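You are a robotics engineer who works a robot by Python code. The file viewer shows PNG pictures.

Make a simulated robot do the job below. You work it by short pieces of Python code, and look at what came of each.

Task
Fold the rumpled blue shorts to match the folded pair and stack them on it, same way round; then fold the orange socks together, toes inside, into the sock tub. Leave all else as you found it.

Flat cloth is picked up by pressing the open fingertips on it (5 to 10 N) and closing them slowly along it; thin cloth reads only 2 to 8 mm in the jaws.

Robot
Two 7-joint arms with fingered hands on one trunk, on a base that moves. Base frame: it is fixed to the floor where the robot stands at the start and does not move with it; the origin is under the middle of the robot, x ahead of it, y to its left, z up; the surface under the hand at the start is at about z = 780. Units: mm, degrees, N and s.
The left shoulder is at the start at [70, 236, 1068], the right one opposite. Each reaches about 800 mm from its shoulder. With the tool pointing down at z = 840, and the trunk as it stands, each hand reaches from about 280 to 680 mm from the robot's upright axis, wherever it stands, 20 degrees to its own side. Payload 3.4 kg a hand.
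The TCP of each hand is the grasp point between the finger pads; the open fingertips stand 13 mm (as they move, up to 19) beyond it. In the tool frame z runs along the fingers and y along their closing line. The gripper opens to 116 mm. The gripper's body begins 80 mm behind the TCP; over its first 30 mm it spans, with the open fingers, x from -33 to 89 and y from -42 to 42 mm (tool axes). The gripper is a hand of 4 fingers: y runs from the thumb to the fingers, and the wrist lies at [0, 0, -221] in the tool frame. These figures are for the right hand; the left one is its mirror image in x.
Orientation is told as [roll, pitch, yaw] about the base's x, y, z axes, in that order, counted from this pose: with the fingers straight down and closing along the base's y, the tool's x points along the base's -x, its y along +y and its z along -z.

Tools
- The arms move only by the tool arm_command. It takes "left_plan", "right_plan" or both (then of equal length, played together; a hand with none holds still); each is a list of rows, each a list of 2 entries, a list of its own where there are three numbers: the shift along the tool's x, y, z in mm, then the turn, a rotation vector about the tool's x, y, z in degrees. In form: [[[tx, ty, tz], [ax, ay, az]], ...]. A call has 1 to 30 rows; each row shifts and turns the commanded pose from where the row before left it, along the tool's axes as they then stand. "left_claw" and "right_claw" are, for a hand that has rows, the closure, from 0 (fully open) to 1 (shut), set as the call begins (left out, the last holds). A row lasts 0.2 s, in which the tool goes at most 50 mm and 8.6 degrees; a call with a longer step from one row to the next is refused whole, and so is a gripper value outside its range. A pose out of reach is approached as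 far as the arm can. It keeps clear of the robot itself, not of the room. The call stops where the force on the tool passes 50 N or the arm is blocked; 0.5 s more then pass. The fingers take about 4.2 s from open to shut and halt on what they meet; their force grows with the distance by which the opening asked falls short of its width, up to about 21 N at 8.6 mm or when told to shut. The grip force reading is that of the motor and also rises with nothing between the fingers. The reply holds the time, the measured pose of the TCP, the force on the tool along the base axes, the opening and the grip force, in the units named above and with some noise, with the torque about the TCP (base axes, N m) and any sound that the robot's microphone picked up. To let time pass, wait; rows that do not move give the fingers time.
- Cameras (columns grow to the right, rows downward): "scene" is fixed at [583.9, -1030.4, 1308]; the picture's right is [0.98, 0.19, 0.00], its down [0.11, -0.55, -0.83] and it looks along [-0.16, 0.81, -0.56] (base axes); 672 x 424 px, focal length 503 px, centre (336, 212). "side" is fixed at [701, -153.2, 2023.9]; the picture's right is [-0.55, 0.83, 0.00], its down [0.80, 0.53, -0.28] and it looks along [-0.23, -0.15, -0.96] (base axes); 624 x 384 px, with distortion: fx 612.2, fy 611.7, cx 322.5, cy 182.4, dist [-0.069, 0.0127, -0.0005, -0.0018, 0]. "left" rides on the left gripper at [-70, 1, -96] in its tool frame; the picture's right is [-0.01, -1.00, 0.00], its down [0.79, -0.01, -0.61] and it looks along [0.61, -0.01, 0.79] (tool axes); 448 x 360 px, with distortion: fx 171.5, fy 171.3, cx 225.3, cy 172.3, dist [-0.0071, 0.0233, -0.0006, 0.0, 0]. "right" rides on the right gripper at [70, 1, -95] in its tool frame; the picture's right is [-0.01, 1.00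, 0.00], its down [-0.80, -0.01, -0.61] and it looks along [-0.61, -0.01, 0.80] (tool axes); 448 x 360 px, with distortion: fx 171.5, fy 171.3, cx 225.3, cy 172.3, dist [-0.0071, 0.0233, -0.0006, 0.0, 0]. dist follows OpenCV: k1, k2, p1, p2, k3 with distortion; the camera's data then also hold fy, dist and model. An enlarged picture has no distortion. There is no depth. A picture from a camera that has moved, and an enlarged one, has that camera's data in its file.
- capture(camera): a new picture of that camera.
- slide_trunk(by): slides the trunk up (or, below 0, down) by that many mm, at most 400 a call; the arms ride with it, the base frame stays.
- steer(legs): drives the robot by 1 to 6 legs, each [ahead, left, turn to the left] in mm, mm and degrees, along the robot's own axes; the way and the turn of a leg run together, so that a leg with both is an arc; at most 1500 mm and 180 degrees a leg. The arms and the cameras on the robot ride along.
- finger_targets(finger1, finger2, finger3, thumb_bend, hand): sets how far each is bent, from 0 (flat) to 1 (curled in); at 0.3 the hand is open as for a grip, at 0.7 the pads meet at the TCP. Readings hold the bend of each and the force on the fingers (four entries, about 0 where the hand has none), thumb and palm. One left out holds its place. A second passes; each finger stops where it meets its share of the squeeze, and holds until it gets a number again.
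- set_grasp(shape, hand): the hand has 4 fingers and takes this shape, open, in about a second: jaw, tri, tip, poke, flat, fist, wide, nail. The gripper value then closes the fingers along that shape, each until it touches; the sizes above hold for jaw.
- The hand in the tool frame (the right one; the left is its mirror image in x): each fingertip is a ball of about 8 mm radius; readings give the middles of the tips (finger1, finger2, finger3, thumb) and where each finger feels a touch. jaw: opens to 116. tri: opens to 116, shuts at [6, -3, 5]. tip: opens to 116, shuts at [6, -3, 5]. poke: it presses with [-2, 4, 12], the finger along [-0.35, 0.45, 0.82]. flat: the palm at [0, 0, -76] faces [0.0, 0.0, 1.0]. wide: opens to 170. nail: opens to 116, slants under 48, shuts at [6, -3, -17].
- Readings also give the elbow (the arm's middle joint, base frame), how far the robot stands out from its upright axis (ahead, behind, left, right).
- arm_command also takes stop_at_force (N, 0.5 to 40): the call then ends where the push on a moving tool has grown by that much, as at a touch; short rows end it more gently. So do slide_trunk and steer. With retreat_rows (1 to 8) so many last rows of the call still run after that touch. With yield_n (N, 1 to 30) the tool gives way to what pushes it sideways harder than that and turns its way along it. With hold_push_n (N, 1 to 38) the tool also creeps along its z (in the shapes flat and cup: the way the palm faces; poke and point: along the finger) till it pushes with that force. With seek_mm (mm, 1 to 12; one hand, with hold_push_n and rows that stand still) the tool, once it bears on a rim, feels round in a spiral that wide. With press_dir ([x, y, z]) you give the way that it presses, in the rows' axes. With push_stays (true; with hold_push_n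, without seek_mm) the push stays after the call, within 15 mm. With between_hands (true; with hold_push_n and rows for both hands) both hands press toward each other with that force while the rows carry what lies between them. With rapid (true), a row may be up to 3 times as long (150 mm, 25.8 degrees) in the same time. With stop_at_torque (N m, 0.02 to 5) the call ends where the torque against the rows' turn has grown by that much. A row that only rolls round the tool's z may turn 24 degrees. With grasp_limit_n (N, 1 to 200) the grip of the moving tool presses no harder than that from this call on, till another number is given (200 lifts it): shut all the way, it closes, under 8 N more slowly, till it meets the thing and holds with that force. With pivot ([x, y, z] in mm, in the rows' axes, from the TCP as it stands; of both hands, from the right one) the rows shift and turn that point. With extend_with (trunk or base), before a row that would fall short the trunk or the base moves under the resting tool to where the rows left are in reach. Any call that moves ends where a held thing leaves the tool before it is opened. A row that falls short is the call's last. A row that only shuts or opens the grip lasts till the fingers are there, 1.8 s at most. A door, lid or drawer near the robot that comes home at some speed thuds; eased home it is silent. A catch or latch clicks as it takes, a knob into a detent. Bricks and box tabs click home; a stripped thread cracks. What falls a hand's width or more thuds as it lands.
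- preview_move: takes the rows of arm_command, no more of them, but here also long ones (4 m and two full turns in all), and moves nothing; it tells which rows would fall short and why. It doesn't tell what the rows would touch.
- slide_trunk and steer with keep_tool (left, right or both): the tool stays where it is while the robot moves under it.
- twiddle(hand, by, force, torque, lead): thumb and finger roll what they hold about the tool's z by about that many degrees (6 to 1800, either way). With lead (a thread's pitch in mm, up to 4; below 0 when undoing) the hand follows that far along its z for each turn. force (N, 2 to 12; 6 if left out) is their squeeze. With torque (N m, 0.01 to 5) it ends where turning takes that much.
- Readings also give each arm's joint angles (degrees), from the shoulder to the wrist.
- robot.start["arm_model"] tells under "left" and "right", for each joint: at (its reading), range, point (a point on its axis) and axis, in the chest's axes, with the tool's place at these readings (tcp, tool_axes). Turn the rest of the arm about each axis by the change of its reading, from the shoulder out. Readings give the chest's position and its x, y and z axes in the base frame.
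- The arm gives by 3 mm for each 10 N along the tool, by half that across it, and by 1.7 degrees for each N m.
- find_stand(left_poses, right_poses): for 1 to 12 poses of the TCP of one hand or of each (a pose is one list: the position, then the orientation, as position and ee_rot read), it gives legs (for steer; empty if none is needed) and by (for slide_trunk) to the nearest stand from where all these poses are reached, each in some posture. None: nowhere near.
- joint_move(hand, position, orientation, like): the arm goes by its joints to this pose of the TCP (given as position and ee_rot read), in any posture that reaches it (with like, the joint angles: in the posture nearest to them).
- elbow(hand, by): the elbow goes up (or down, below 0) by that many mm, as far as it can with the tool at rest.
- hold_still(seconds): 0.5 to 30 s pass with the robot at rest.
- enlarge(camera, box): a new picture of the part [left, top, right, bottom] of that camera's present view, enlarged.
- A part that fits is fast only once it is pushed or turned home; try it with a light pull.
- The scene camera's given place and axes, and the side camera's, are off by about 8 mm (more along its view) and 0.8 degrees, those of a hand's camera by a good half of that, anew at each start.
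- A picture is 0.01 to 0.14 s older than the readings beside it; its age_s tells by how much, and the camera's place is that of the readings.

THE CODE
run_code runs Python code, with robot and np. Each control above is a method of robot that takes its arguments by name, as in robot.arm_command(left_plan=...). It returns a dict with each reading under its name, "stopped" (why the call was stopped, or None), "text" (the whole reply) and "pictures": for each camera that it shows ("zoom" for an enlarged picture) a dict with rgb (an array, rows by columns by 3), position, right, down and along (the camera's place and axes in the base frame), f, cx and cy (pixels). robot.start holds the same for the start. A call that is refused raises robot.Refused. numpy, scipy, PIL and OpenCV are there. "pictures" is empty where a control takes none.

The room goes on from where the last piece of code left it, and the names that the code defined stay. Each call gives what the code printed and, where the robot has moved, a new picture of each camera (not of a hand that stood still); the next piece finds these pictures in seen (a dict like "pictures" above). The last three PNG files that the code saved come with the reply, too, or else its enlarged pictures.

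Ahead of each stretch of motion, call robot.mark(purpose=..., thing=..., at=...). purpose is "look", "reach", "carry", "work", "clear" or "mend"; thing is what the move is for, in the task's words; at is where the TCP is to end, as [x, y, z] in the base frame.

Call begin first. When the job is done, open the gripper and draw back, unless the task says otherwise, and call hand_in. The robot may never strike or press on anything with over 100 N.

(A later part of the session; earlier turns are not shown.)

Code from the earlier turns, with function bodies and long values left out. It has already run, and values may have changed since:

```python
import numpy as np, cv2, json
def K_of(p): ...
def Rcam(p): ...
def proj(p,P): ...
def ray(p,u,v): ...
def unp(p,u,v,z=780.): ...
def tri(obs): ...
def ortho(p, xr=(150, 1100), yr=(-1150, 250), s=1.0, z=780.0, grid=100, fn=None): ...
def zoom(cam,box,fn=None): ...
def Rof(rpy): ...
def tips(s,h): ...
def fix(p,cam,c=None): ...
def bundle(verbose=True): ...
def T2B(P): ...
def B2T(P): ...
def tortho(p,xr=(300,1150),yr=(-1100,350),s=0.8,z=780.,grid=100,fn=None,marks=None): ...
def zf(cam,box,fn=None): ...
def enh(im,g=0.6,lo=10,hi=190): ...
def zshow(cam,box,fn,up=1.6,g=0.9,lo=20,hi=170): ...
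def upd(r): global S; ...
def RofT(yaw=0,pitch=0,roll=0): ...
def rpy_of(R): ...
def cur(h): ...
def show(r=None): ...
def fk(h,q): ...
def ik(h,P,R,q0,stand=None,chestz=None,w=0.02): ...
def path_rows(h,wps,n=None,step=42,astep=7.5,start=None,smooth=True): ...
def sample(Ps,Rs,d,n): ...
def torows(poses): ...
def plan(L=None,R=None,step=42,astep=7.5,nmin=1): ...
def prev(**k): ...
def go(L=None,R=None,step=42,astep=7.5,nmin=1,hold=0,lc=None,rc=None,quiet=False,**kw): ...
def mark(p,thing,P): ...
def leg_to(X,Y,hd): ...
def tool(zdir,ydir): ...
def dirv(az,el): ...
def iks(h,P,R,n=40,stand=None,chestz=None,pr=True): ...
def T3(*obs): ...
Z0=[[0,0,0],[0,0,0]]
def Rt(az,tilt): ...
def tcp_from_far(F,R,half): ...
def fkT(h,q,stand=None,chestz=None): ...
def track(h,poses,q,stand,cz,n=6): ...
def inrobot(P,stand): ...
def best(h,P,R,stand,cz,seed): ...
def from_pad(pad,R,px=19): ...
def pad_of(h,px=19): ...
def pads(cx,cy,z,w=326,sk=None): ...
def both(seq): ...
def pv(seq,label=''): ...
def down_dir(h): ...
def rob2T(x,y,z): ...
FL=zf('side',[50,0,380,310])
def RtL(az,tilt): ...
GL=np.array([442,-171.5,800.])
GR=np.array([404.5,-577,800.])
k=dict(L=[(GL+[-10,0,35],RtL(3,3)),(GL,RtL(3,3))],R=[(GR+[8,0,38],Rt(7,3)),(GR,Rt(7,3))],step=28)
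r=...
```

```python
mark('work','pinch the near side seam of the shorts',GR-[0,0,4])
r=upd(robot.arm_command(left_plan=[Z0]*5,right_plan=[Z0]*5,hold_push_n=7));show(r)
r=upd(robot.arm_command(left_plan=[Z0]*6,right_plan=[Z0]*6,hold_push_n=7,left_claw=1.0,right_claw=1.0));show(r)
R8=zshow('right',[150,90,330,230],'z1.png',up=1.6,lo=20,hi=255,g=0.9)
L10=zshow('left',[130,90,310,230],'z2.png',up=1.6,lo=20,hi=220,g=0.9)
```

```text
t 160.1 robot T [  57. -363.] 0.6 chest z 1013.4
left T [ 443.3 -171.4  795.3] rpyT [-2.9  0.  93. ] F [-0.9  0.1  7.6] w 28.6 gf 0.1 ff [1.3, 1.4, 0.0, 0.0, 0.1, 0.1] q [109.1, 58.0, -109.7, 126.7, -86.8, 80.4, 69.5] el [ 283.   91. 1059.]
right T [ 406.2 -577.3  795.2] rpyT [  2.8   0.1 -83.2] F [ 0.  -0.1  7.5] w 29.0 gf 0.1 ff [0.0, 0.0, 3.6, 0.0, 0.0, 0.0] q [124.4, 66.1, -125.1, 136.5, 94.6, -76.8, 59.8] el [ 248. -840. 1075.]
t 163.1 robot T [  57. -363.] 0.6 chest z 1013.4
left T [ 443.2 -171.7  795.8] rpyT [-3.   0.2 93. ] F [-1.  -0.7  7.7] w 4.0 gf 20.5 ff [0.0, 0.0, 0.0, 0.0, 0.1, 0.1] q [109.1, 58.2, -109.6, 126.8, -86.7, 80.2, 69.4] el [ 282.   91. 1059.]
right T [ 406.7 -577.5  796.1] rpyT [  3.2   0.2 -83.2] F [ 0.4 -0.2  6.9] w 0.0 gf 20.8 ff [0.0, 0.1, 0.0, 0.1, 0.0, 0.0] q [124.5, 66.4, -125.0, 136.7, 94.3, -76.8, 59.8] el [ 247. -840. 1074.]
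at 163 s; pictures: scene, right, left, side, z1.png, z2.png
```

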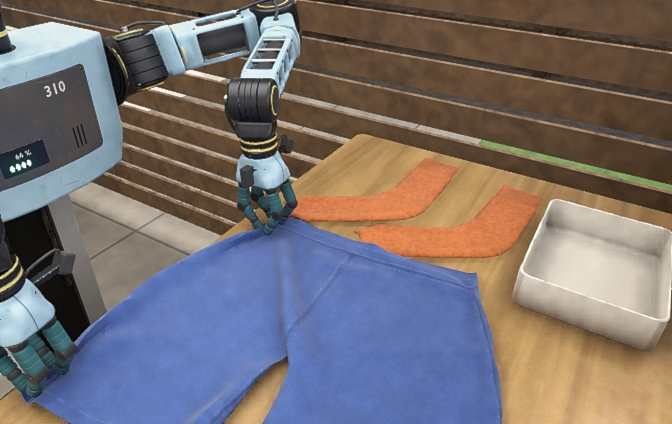

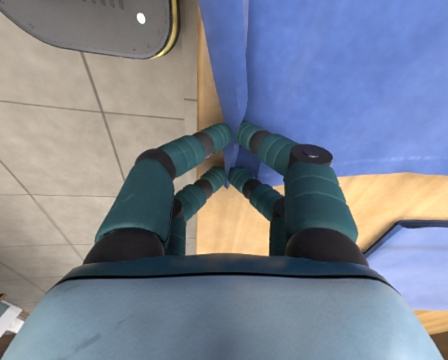

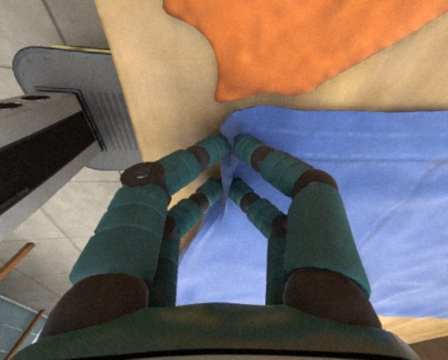

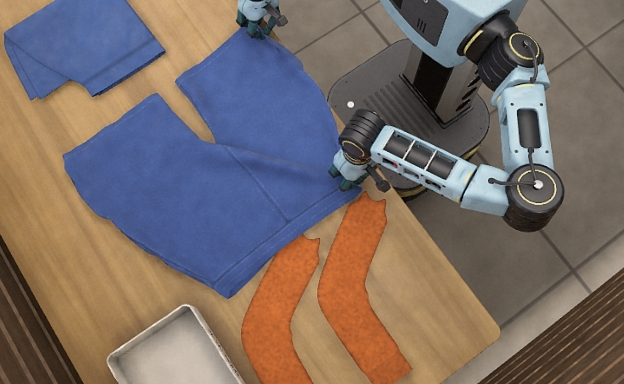

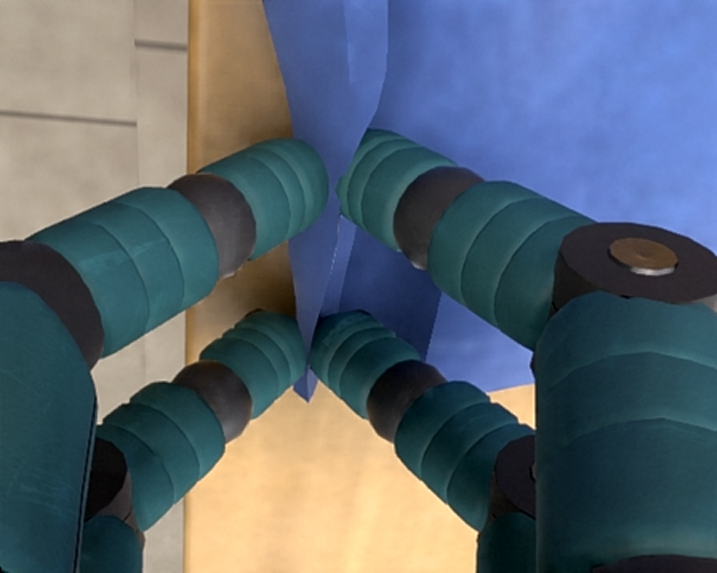

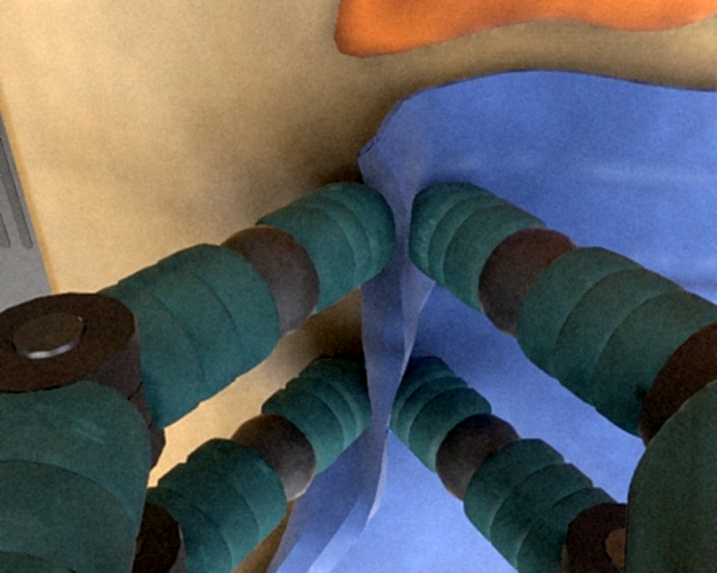

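```python
k=dict(L=[([447,-170,835],RtL(3,3)),([475,-167,890],RtL(4,4)),([538,-161,942],RtL(5,5))],R=[([413,-575,850],Rt(7,3)),([470,-570,945],Rt(7,7)),([586,-563,1020],Rt(7,12))],step=30)
r=prev(**k)
if 'short' not in r['text']:
    mark('work','fold the shorts lengthwise',[586,-563,1020])
    r=go(**k)
```

```text
11 rows: every row is in reach
left fingertips at the last pose, as now bent (base frame): [[448.0, -325.0, 935.0], [435.0, -361.0, 934.0], [449.0, -365.0, 934.0], [463.0, -330.0, 937.0]]
right fingertips at the last pose, as now bent (base frame): [[363.0, -719.0, 1013.0], [351.0, -755.0, 1013.0], [337.0, -752.0, 1010.0], [349.0, -717.0, 1012.0]]
t 165.9 robot T [  57. -363.] 0.6 chest z 1013.6
left T [ 538.1 -161.7  939.7] rpyT [-4.9 -0.1 94.9] F [-0.6 -0.9 -1.3] w 3.8 gf 20.5 ff [0.0, 0.0, 0.0, 0.0, 0.0, 0.1] q [119.1, 46.4, -100.6, 98.4, -73.1, 94.9, 55.5] el [ 307.   52. 1111.]
right T [ 586.7 -561.5 1016.2] rpyT [ 11.7  -0.3 -82.7] F [ 0.8 -0.   0.1] w 0.0 gf 21.0 ff [0.0, 0.1, 0.0, 0.0, 0.0, 0.0] q [131.5, 38.9, -109.1, 83.8, 113.4, -92.2, 34.9] el [ 307. -749. 1159.]
at 166 s; pictures: scene, right, left, side
```

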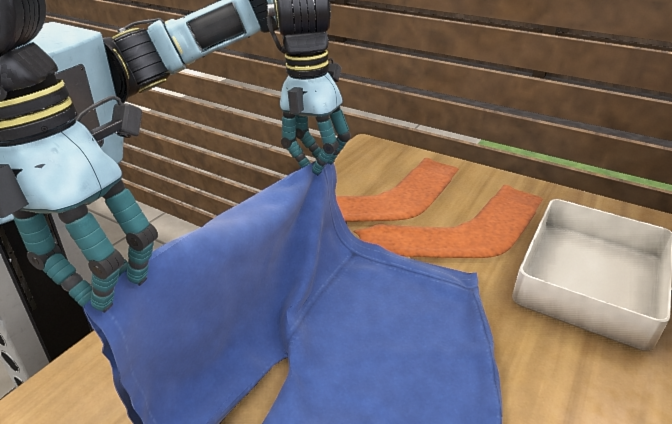

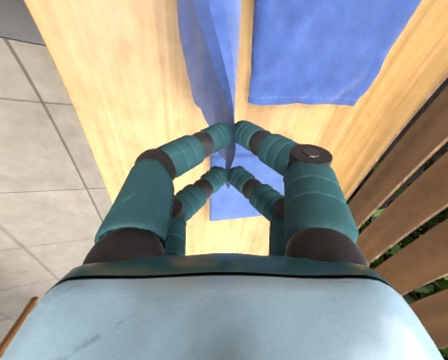

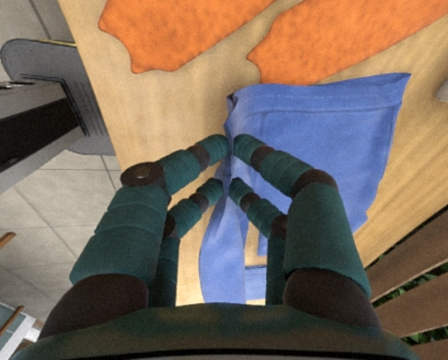

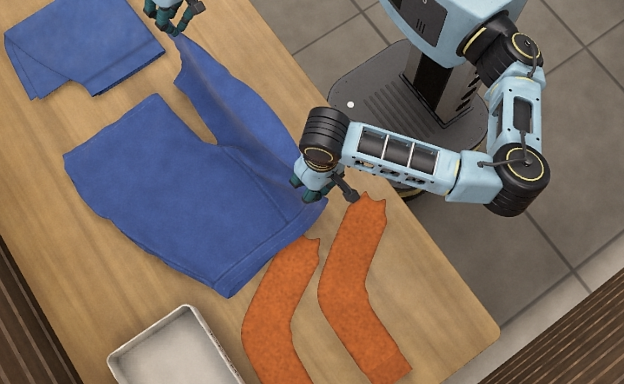

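```python
mark('work','fold the shorts lengthwise',[925,-541,812])
r=upd(robot.steer(legs=[leg_to(222,-356,0.4)]));show(r)
k=dict(L=[([755,-148,895],RtL(8,8)),([788,-142,845],RtL(11,10)),([798,-140,812],RtL(12,10))],R=[([850,-547,945],Rt(4,20)),([908,-542,865],Rt(2,26)),([926,-541,815],Rt(0,27))],step=28)
r=prev(**k)
if 'short' not in r['text']:
    r=go(**k)
    FL=zf('side',[50,0,380,310]);tortho(FL,xr=(500,1020),yr=(-700,-50),s=1.5,fn='o1.png',z=788,grid=50)
```

```text
t 169.3 robot T [ 220. -357.] 0.5 chest z 1013.6
left T [ 702.8 -154.1  939.1] rpyT [-5.  -0.1 95. ] F [-0.6 -1.3 -0.3] w 3.8 gf 21.4 ff [0.1, 0.1, 0.0, 0.0, 0.0, 0.0] q [119.1, 46.5, -100.7, 98.4, -73.2, 94.8, 55.5] el [ 471.   60. 1110.]
right T [ 751.1 -554.4 1015.9] rpyT [ 11.8  -0.3 -82.7] F [ 0.5  0.5 -0.2] w 0.0 gf 20.5 ff [0.1, 0.0, 0.1, 0.1, 0.1, 0.0] q [131.5, 39.0, -109.2, 84.0, 113.2, -92.0, 35.0] el [ 470. -743. 1159.]
10 rows: every row is in reach
left fingertips at the last pose, as now bent (base frame): [[696.0, -398.0, 808.0], [687.0, -435.0, 807.0], [702.0, -438.0, 808.0], [711.0, -401.0, 811.0]]
right fingertips at the last pose, as now bent (base frame): [[689.0, -824.0, 816.0], [673.0, -858.0, 815.0], [660.0, -853.0, 809.0], [676.0, -820.0, 812.0]]
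t 172.3 robot T [ 220. -357.] 0.5 chest z 1013.6
left T [ 797.5 -140.1  812.1] rpyT [-10.1   0.2 101.8] F [ 0.  -1.5  0.4] w 3.8 gf 21.7 ff [0.0, 0.0, 0.0, 0.1, 0.0, 0.0] q [104.0, 39.0, -107.0, 83.3, -86.5, 77.1, 54.8] el [ 510.   32. 1061.]
right T [ 926.1 -540.4  815.5] rpyT [ 26.9   0.1 -90. ] F [0.6 1.  0.5] w 0.0 gf 21.6 ff [0.1, 0.0, 0.1, 0.0, 0.1, 0.0] q [103.5, 22.1, -117.3, 57.3, 96.9, -56.1, 36.6] el [ 551. -670. 1063.]
at 173 s; pictures: scene, right, left, side, o1.png
```

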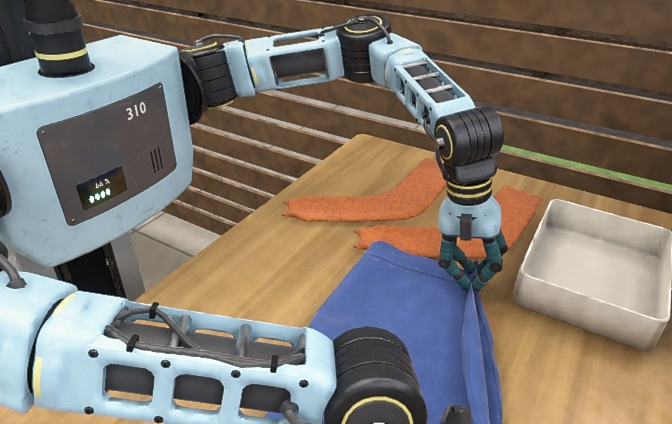

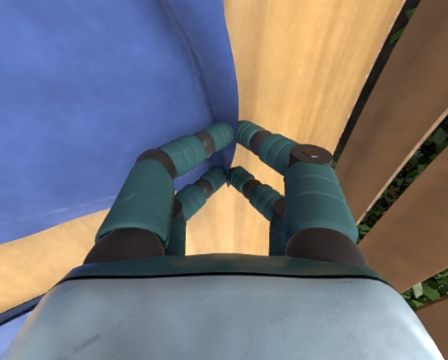

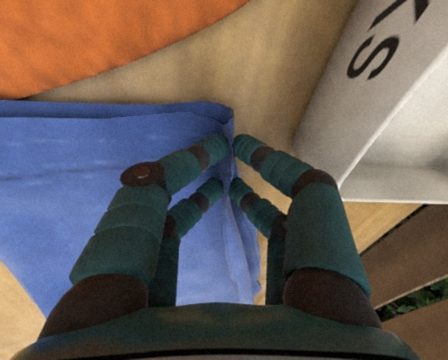

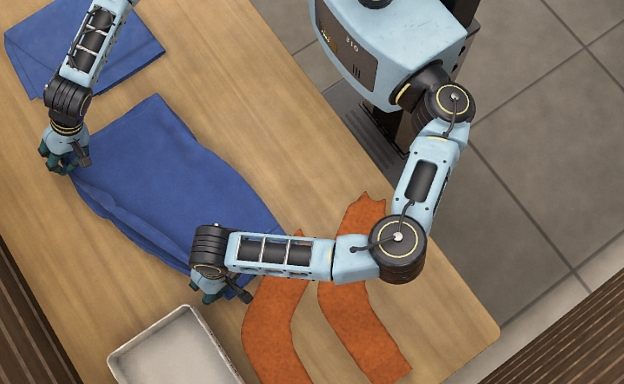

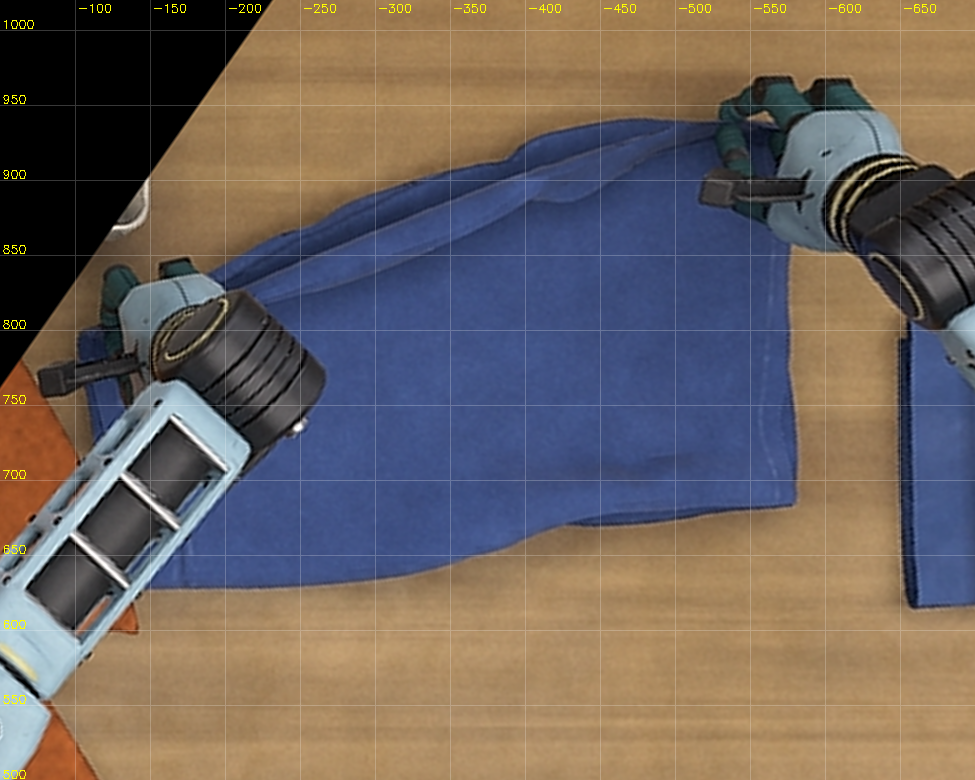

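```python
a1=zshow('side',[50,140,260,310],'z1.png',up=1.7,lo=10,hi=150,g=0.8)
a2=zshow('scene',[400,230,540,424],'z2.png',up=1.5,lo=15,hi=200)
a3=zshow('right',[110,0,310,200],'z3.png',up=2.0,lo=20,hi=230,g=0.9)
```

```text
at 173 s; pictures: z1.png, z2.png, z3.png
```

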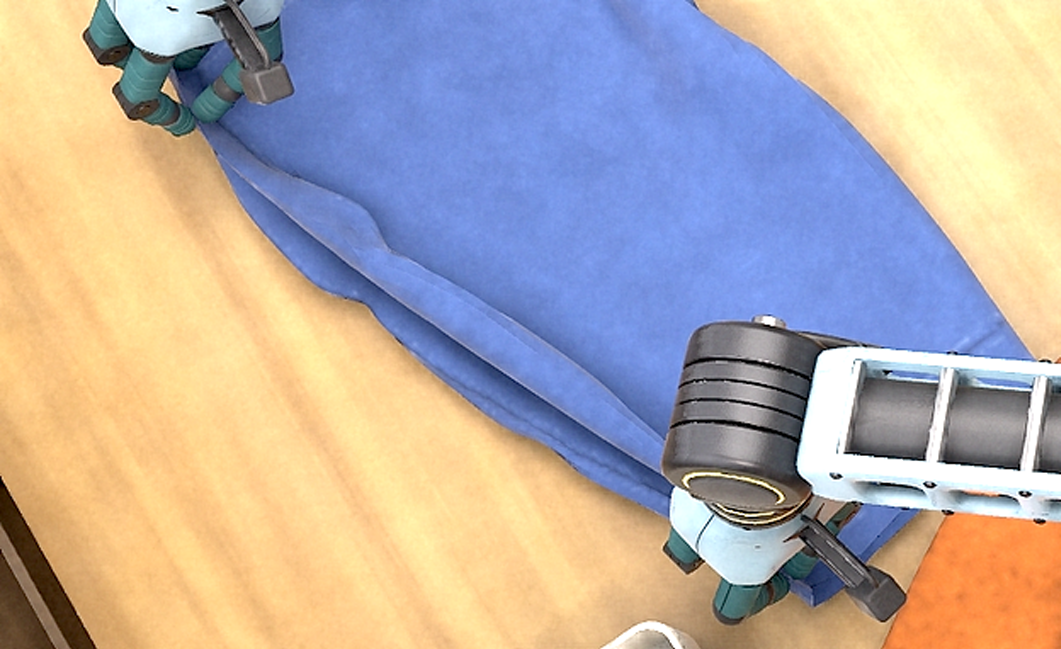

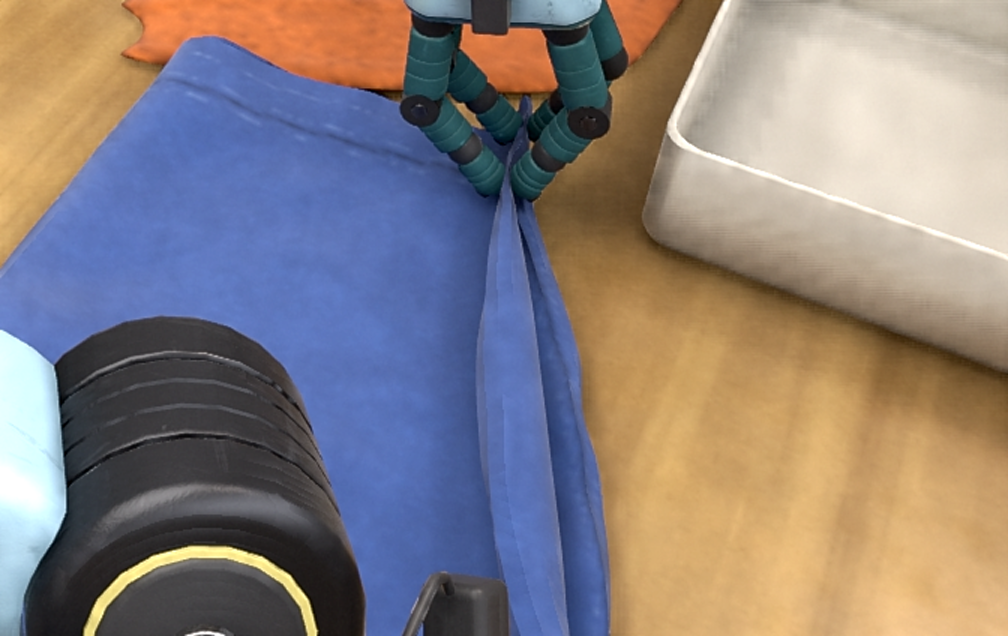

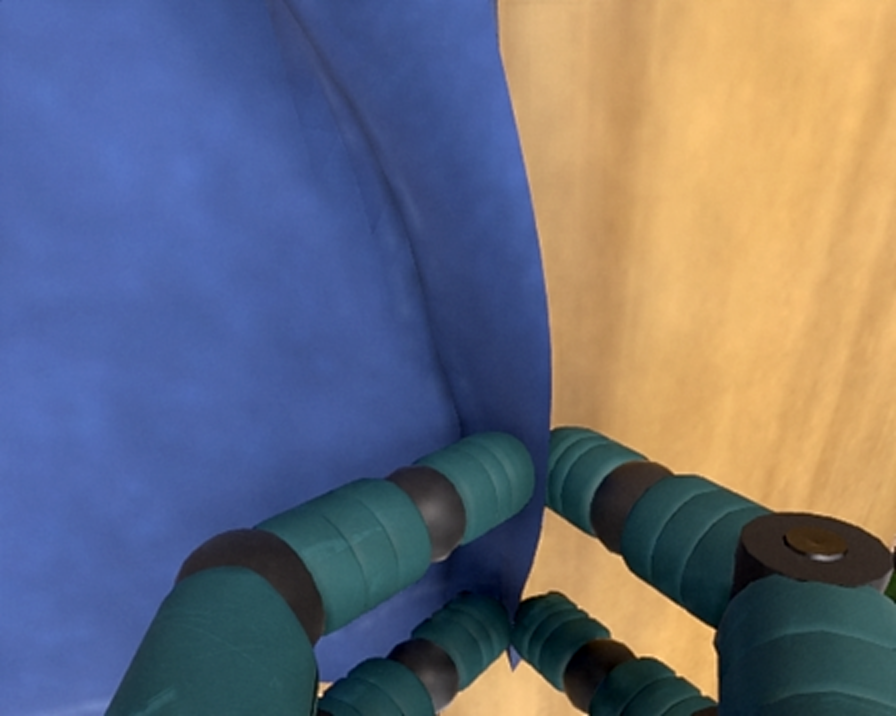

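```python
mark('clear','side seam of the folded-over half',[920,-520,880])
pl=B2T(cur('left')[0]);pr=B2T(cur('right')[0])
r=go(L=[(pl+[3,1,-4],None)],R=[(pr+[10,0,-4],None)],nmin=4,lc=0.8,rc=0.76,hold=1)
a1=zshow('side',[50,140,260,310],'z1.png',up=1.7,lo=10,hi=150,g=0.8)
a2=zshow('scene',[400,230,540,424],'z2.png',up=1.5,lo=15,hi=200)
```

```text
t 173.9 robot T [ 220. -357.] 0.5 chest z 1013.6
left T [ 800.3 -138.8  808.3] rpyT [-10.1   0.2 101.8] F [-0.  -0.4  0.4] w 24.5 gf 0.1 ff [0.0, 0.0, 0.0, 0.0, 0.0, 0.1] q [103.5, 38.7, -107.1, 82.5, -86.7, 76.7, 54.4] el [ 512.   31. 1059.]
right T [ 936.5 -540.8  811.6] rpyT [ 26.9   0.2 -90. ] F [0.7 0.3 0.9] w 28.1 gf 0.1 ff [0.1, 0.0, 0.0, 0.1, 0.0, 0.0] q [101.5, 19.8, -116.2, 51.9, 97.9, -56.3, 33.6] el [ 555. -659. 1054.]
at 174 s; pictures: scene, right, left, side, z1.png, z2.png
```

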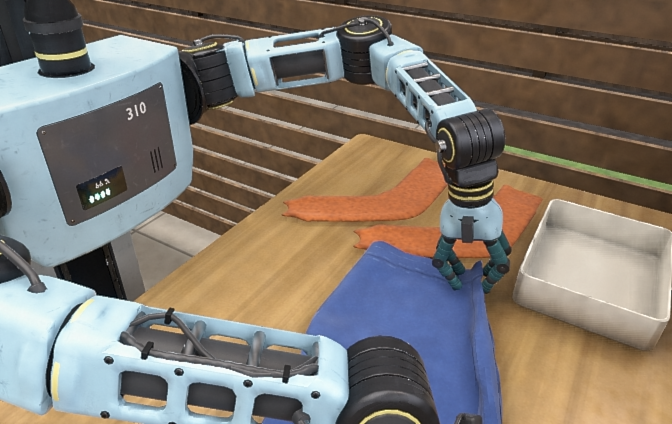

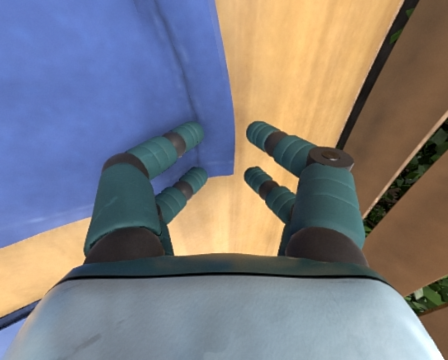

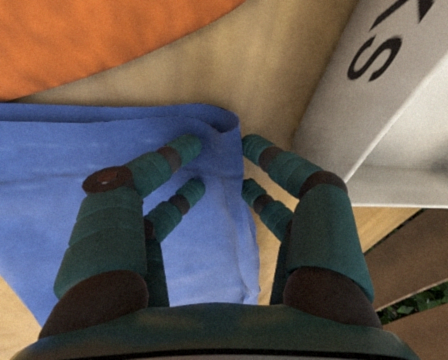

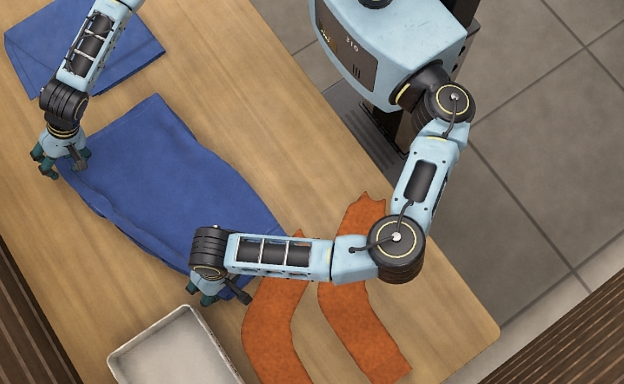

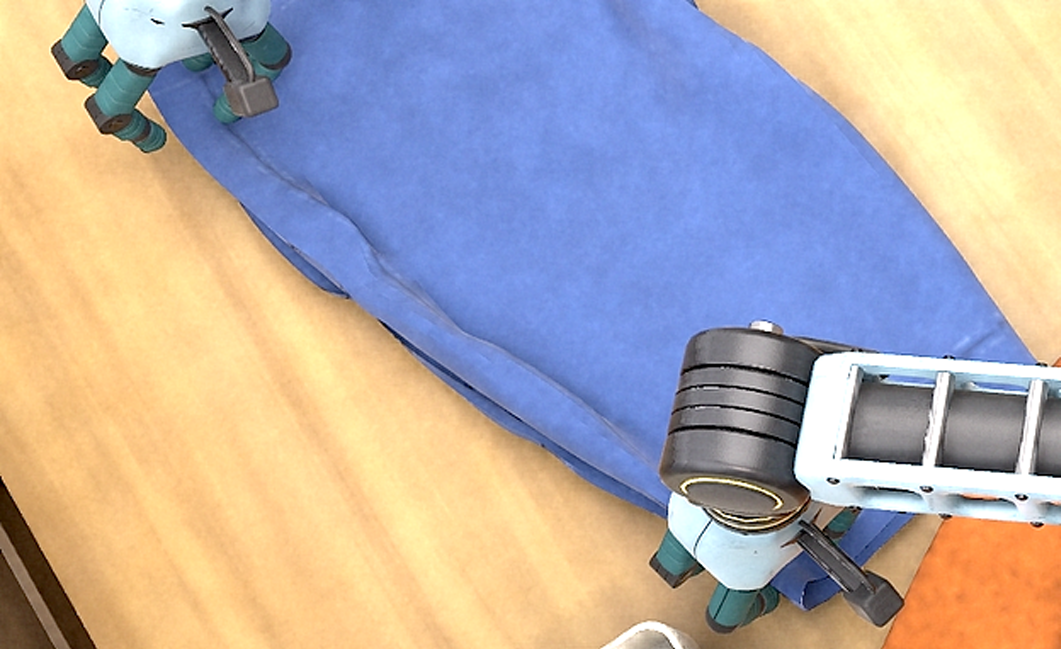

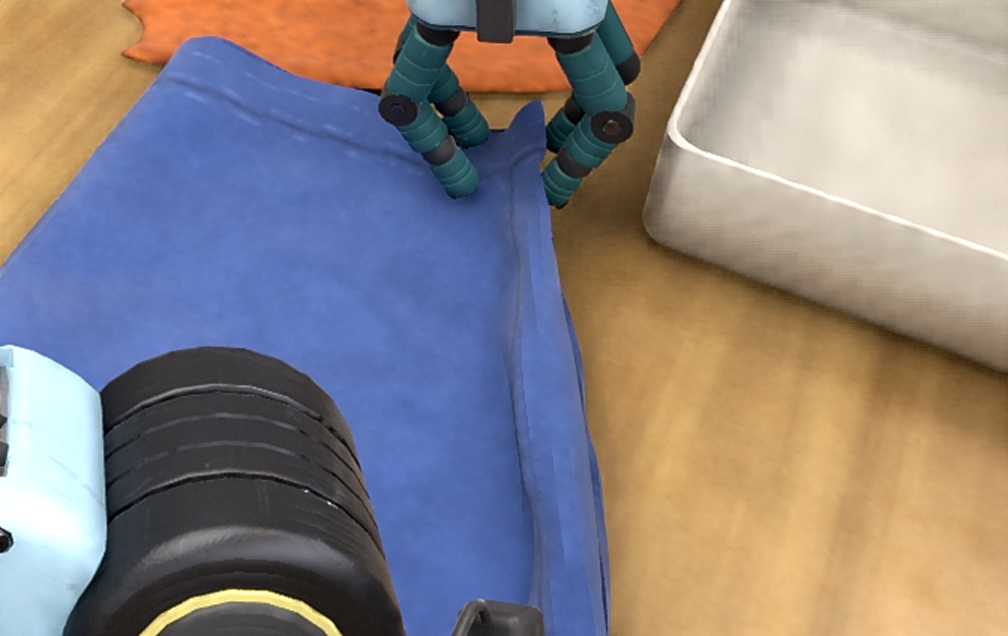

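```python
pl=B2T(cur('left')[0]);pr=B2T(cur('right')[0])
k=dict(L=[(pl+[4,0,30],None),(pl+[-15,-5,75],None),(pl+[-90,-30,120],tool([0.05,0,-1],dirv(215,0)))],R=[(pr+[4,0,30],None),(pr+[-15,-5,75],None),(pr+[-80,-25,120],tool([0.25,0,-1],dirv(-25,0)))],step=32)
r=prev(**k)
if 'short' not in r['text']:
    r=go(**k,lc=0.5,rc=0.5) if False else go(**k)
    FL=zf('side',[50,60,330,310]);tortho(FL,xr=(550,1000),yr=(-650,-50),s=1.8,fn='o1.png',z=788,grid=50)
    a1=zshow('side',[50,140,260,310],'z1.png',up=1.7,lo=10,hi=150,g=0.8)
    a2=zshow('scene',[300,230,540,424],'z2.png',up=1.5,lo=15,hi=200)
```

```text
7 rows: every row is in reach
left fingertips at the last pose, as now bent (base frame): [[579.0, -400.0, 923.0], [588.0, -437.0, 924.0], [627.0, -427.0, 925.0], [618.0, -391.0, 924.0]]
right fingertips at the last pose, as now bent (base frame): [[625.0, -838.0, 934.0], [598.0, -864.0, 930.0], [569.0, -833.0, 920.0], [596.0, -806.0, 924.0]]
t 176.2 robot T [ 220. -357.] 0.5 chest z 1014.0
left T [ 711.2 -169.8  928.5] rpyT [ -2.5   1.6 125.2] F [-0.5 -0.3  0.3] w 24.5 gf 0.0 ff [0.1, 0.1, 0.0, 0.0, 0.0, 0.0] q [117.4, 42.6, -101.4, 94.6, -72.1, 93.9, 85.6] el [ 484.   45. 1110.]
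right T [ 855.6 -565.9  932.1] rpyT [  12.8    5.9 -115. ] F [0.8 0.5 0.3] w 28.1 gf 0.1 ff [0.1, 0.0, 0.0, 0.0, 0.0, 0.0] q [116.6, 27.9, -112.1, 61.7, 107.2, -81.3, 56.4] el [ 524. -695. 1118.]
at 176 s; pictures: scene, right, left, side, o1.png, z1.png, z2.png
```

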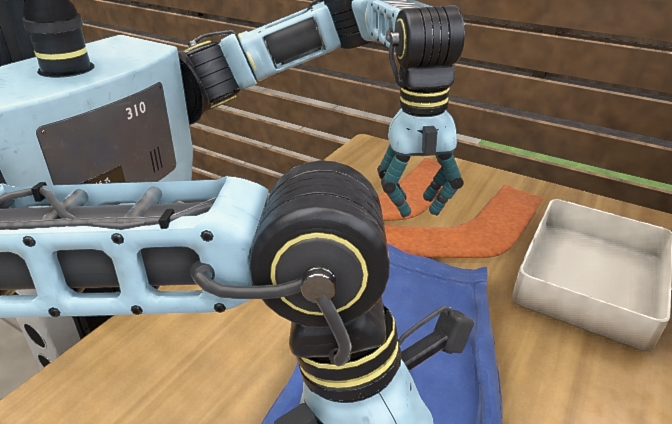

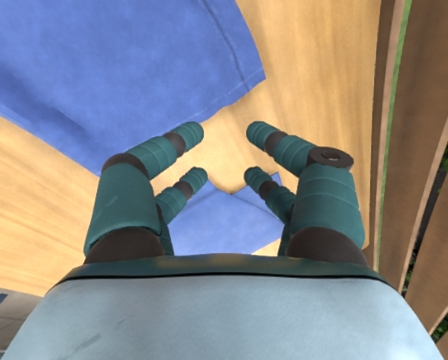

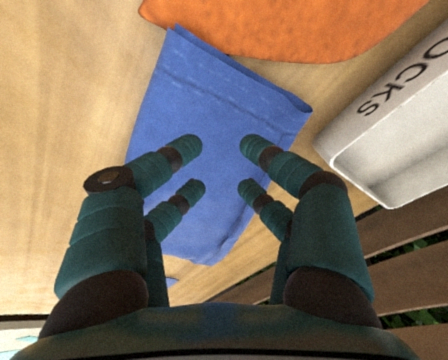

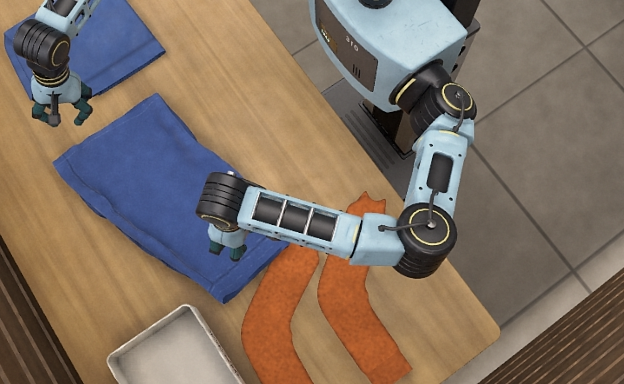

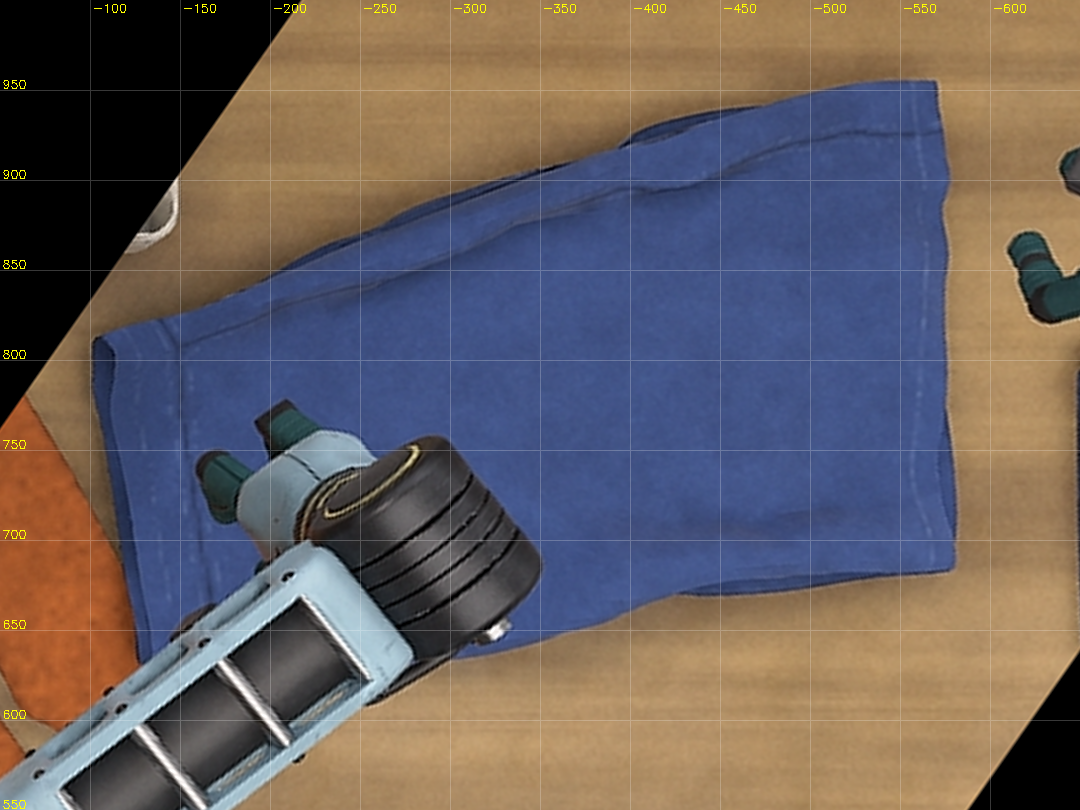

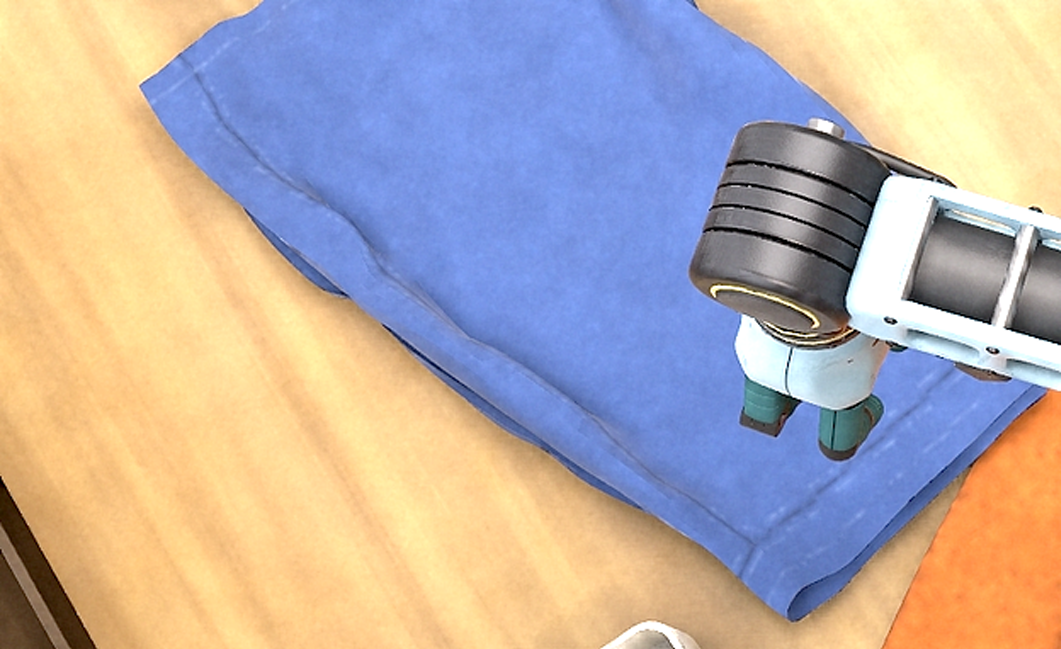

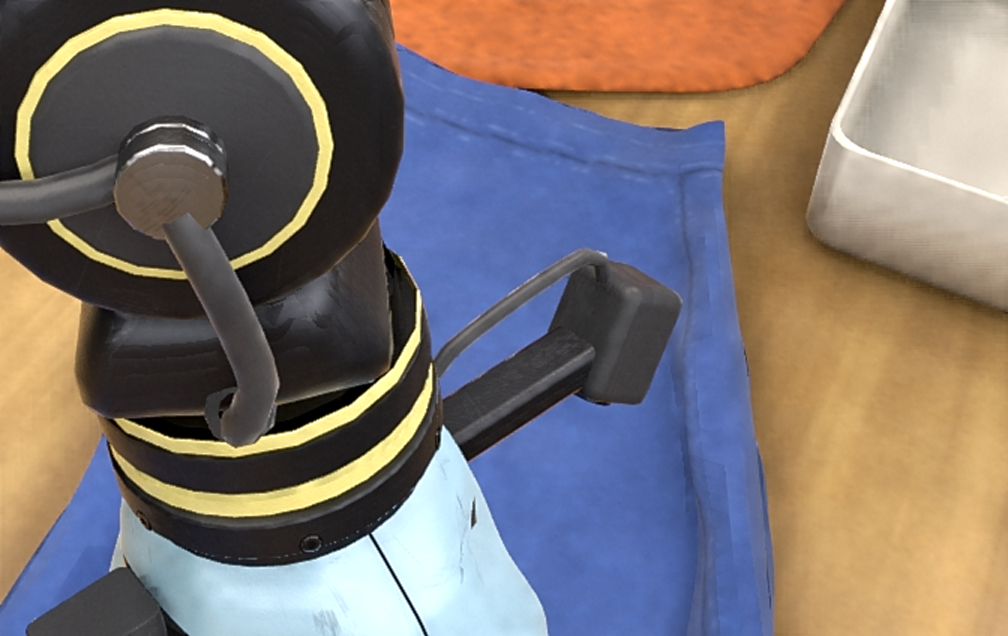

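```python
GL=np.array([697,-391,805.]);GR=np.array([876,-372,805.])
mark('reach','crosswise fold line of the shorts',GR)
r=upd(robot.steer(legs=[leg_to(285,-385,20)]));show(r)
RLq=RofT(186);RRq=RofT(-174)
k=dict(L=[(GL+[0,120,95],RofT(172)),(GL+[0,10,50],RLq),(GL+[0,0,12],RLq)],R=[(GR+[40,0,95],RofT(-135)),(GR+[5,0,50],RRq),(GR+[0,0,12],RRq)],step=36,astep=8)
r=prev(**k)
if 'short' not in r['text']:
    r=go(**k,lc=0.40,rc=0.40)
    R8=zshow('right',[100,40,360,250],'z1.png',up=1.8,lo=20,hi=255,g=0.9)
    L10=zshow('left',[90,40,350,250],'z2.png',up=1.8,lo=20,hi=220,g=0.9)
```

```text
t 178.1 robot T [ 285. -387.] 19.9 chest z 1014.0
left T [686.6 -46.2 928.2] rpyT [ -2.4   1.5 144.4] F [ 0.2 -1.   0. ] w 24.5 gf 0.0 ff [0.0, 0.0, 0.0, 0.0, 0.1, 0.0] q [117.3, 42.5, -101.4, 94.6, -72.0, 94.0, 85.7] el [ 401.   82. 1110.]
right T [ 953.3 -371.7  931.6] rpyT [ 12.8   5.9 -95.8] F [0.7 0.4 0.2] w 28.1 gf 0.1 ff [0.0, 0.0, 0.0, 0.1, 0.0, 0.0] q [116.6, 28.1, -112.1, 61.9, 107.1, -81.3, 56.6] el [ 683. -604. 1118.]
13 rows: every row is in reach
left fingertips at the last pose, as now bent (base frame): [[487.0, -628.0, 813.0], [524.0, -639.0, 813.0], [534.0, -600.0, 812.0], [498.0, -591.0, 812.0]]
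right fingertips at the last pose, as now bent (base frame): [[697.0, -687.0, 812.0], [660.0, -677.0, 812.0], [672.0, -635.0, 812.0], [709.0, -645.0, 812.0]]
t 181.9 robot T [ 285. -387.] 19.9 chest z 1013.5
left T [ 697.4 -390.9  816.2] rpyT [-1.000e-01  1.000e-01 -1.738e+02] F [ 0.2 -0.3  1. ] w 69.3 gf 0.0 ff [0.0, 0.0, 0.1, 0.0, 0.1, 0.0] q [109.9, -12.9, -105.2, 74.9, -65.9, 77.1, 158.8] el [ 533. -138. 1095.]
right T [ 876.1 -371.6  817.2] rpyT [ 1.000e-01  1.000e-01 -1.742e+02] F [ 0.2 -0.2  0.5] w 69.8 gf 0.0 ff [0.0, 0.0, 0.0, 0.1, 0.0, 0.0] q [113.0, 29.2, -121.7, 75.6, 114.6, -76.8, 141.8] el [ 690. -609. 1098.]
at 182 s; pictures: scene, right, left, side, z1.png, z2.png
```

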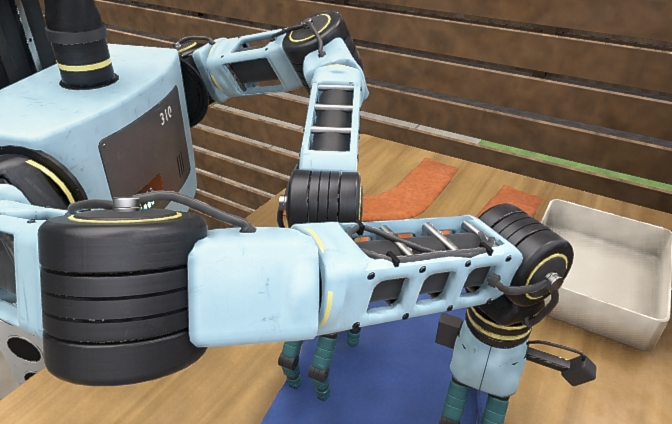

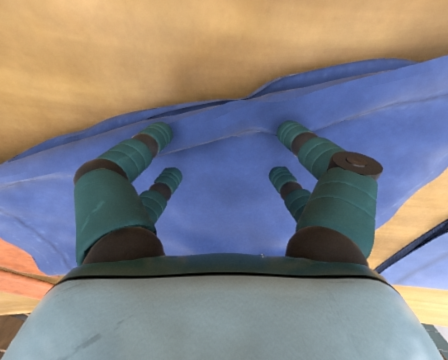

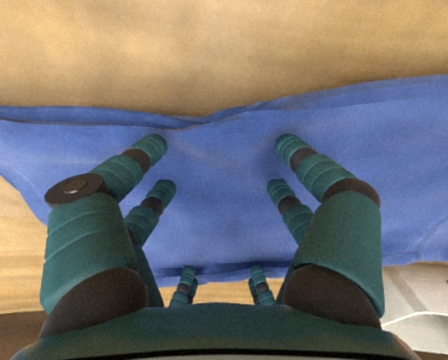

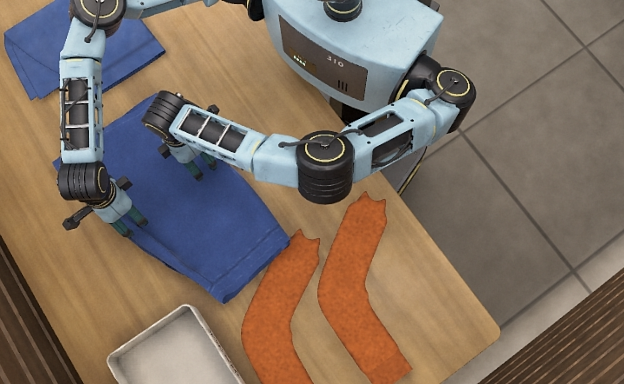

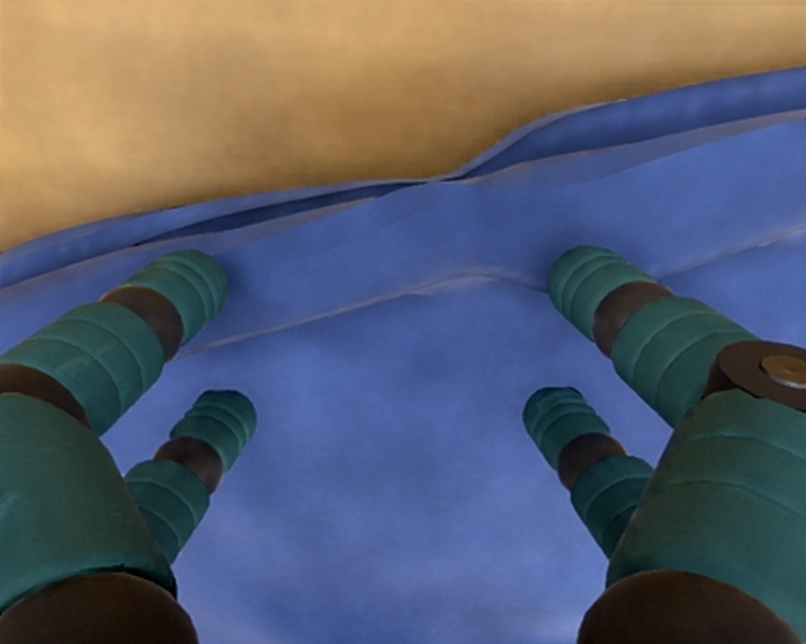

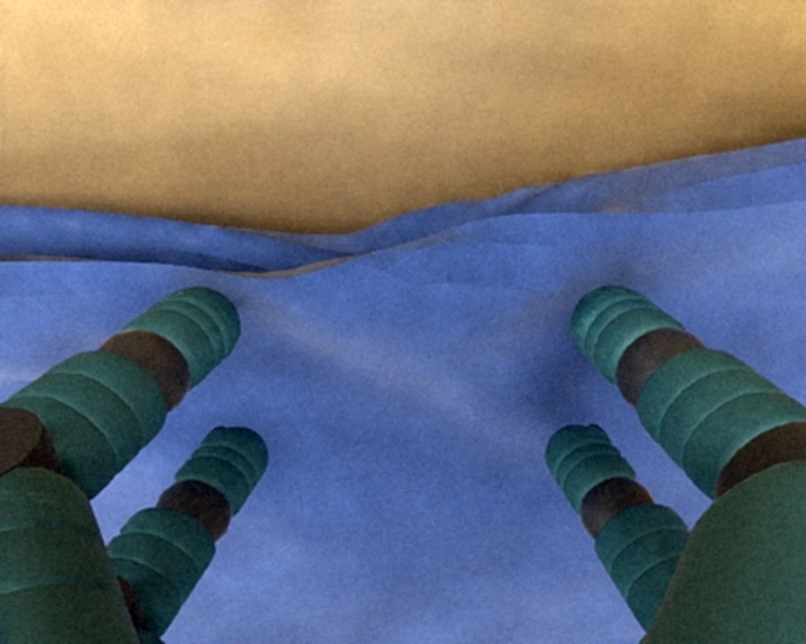

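```python
mark('work','pinch the crosswise fold line of the shorts',GR-[0,0,5])
r=go(L=[(GL+[1,0,-1],RLq)],R=[(GR+[-1,0,-1],RRq)],step=10,quiet=True)
r=upd(robot.arm_command(left_plan=[Z0]*5,right_plan=[Z0]*5,hold_push_n=9));show(r)
r=upd(robot.arm_command(left_plan=[Z0]*10,right_plan=[Z0]*10,hold_push_n=8,left_claw=1.0,right_claw=1.0));show(r)
R8=zshow('right',[100,40,360,250],'z1.png',up=1.8,lo=20,hi=255,g=0.9)
L10=zshow('left',[90,40,350,250],'z2.png',up=1.8,lo=20,hi=220,g=0.9)
```

```text
t 184.7 robot T [ 285. -387.] 19.9 chest z 1013.6
left T [ 698.2 -391.1  797.1] rpyT [   0.    -0.4 -174.3] F [-0.4 -0.   8.2] w 69.3 gf 0.1 ff [0.1, 0.1, 0.1, 0.1, 0.0, 0.0] q [107.6, -13.6, -106.9, 74.0, -66.8, 75.6, 157.8] el [ 536. -140. 1084.]
right T [ 874.8 -372.2  798.3] rpyT [ 1.000e-01  1.000e-01 -1.737e+02] F [ 0.1 -0.5  4.6] w 69.1 gf 0.0 ff [0.1, 0.0, 0.1, 0.0, 0.0, 0.1] q [110.9, 29.3, -122.0, 75.9, 113.3, -74.8, 141.8] el [ 693. -609. 1089.]
t 190.6 robot T [ 285. -387.] 19.9 chest z 1013.6
left T [ 698.  -390.6  798.6] rpyT [ 0.000e+00 -1.000e-01 -1.742e+02] F [-0.8  0.5  7.2] w 16.9 gf 21.1 ff [0.1, 0.0, 0.0, 0.0, 0.0, 0.0] q [107.9, -13.4, -106.8, 74.3, -66.8, 75.5, 158.2] el [ 536. -139. 1085.]
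right T [ 874.3 -371.8  798.2] rpyT [   0.2    0.  -173.6] F [-0.1 -0.7  8.8] w 4.0 gf 21.1 ff [0.0, 0.1, 0.1, 0.1, 0.0, 0.0] q [110.6, 29.2, -121.7, 75.6, 113.2, -75.1, 141.7] el [ 693. -608. 1088.]
at 191 s; pictures: scene, right, left, side, z1.png, z2.png
```

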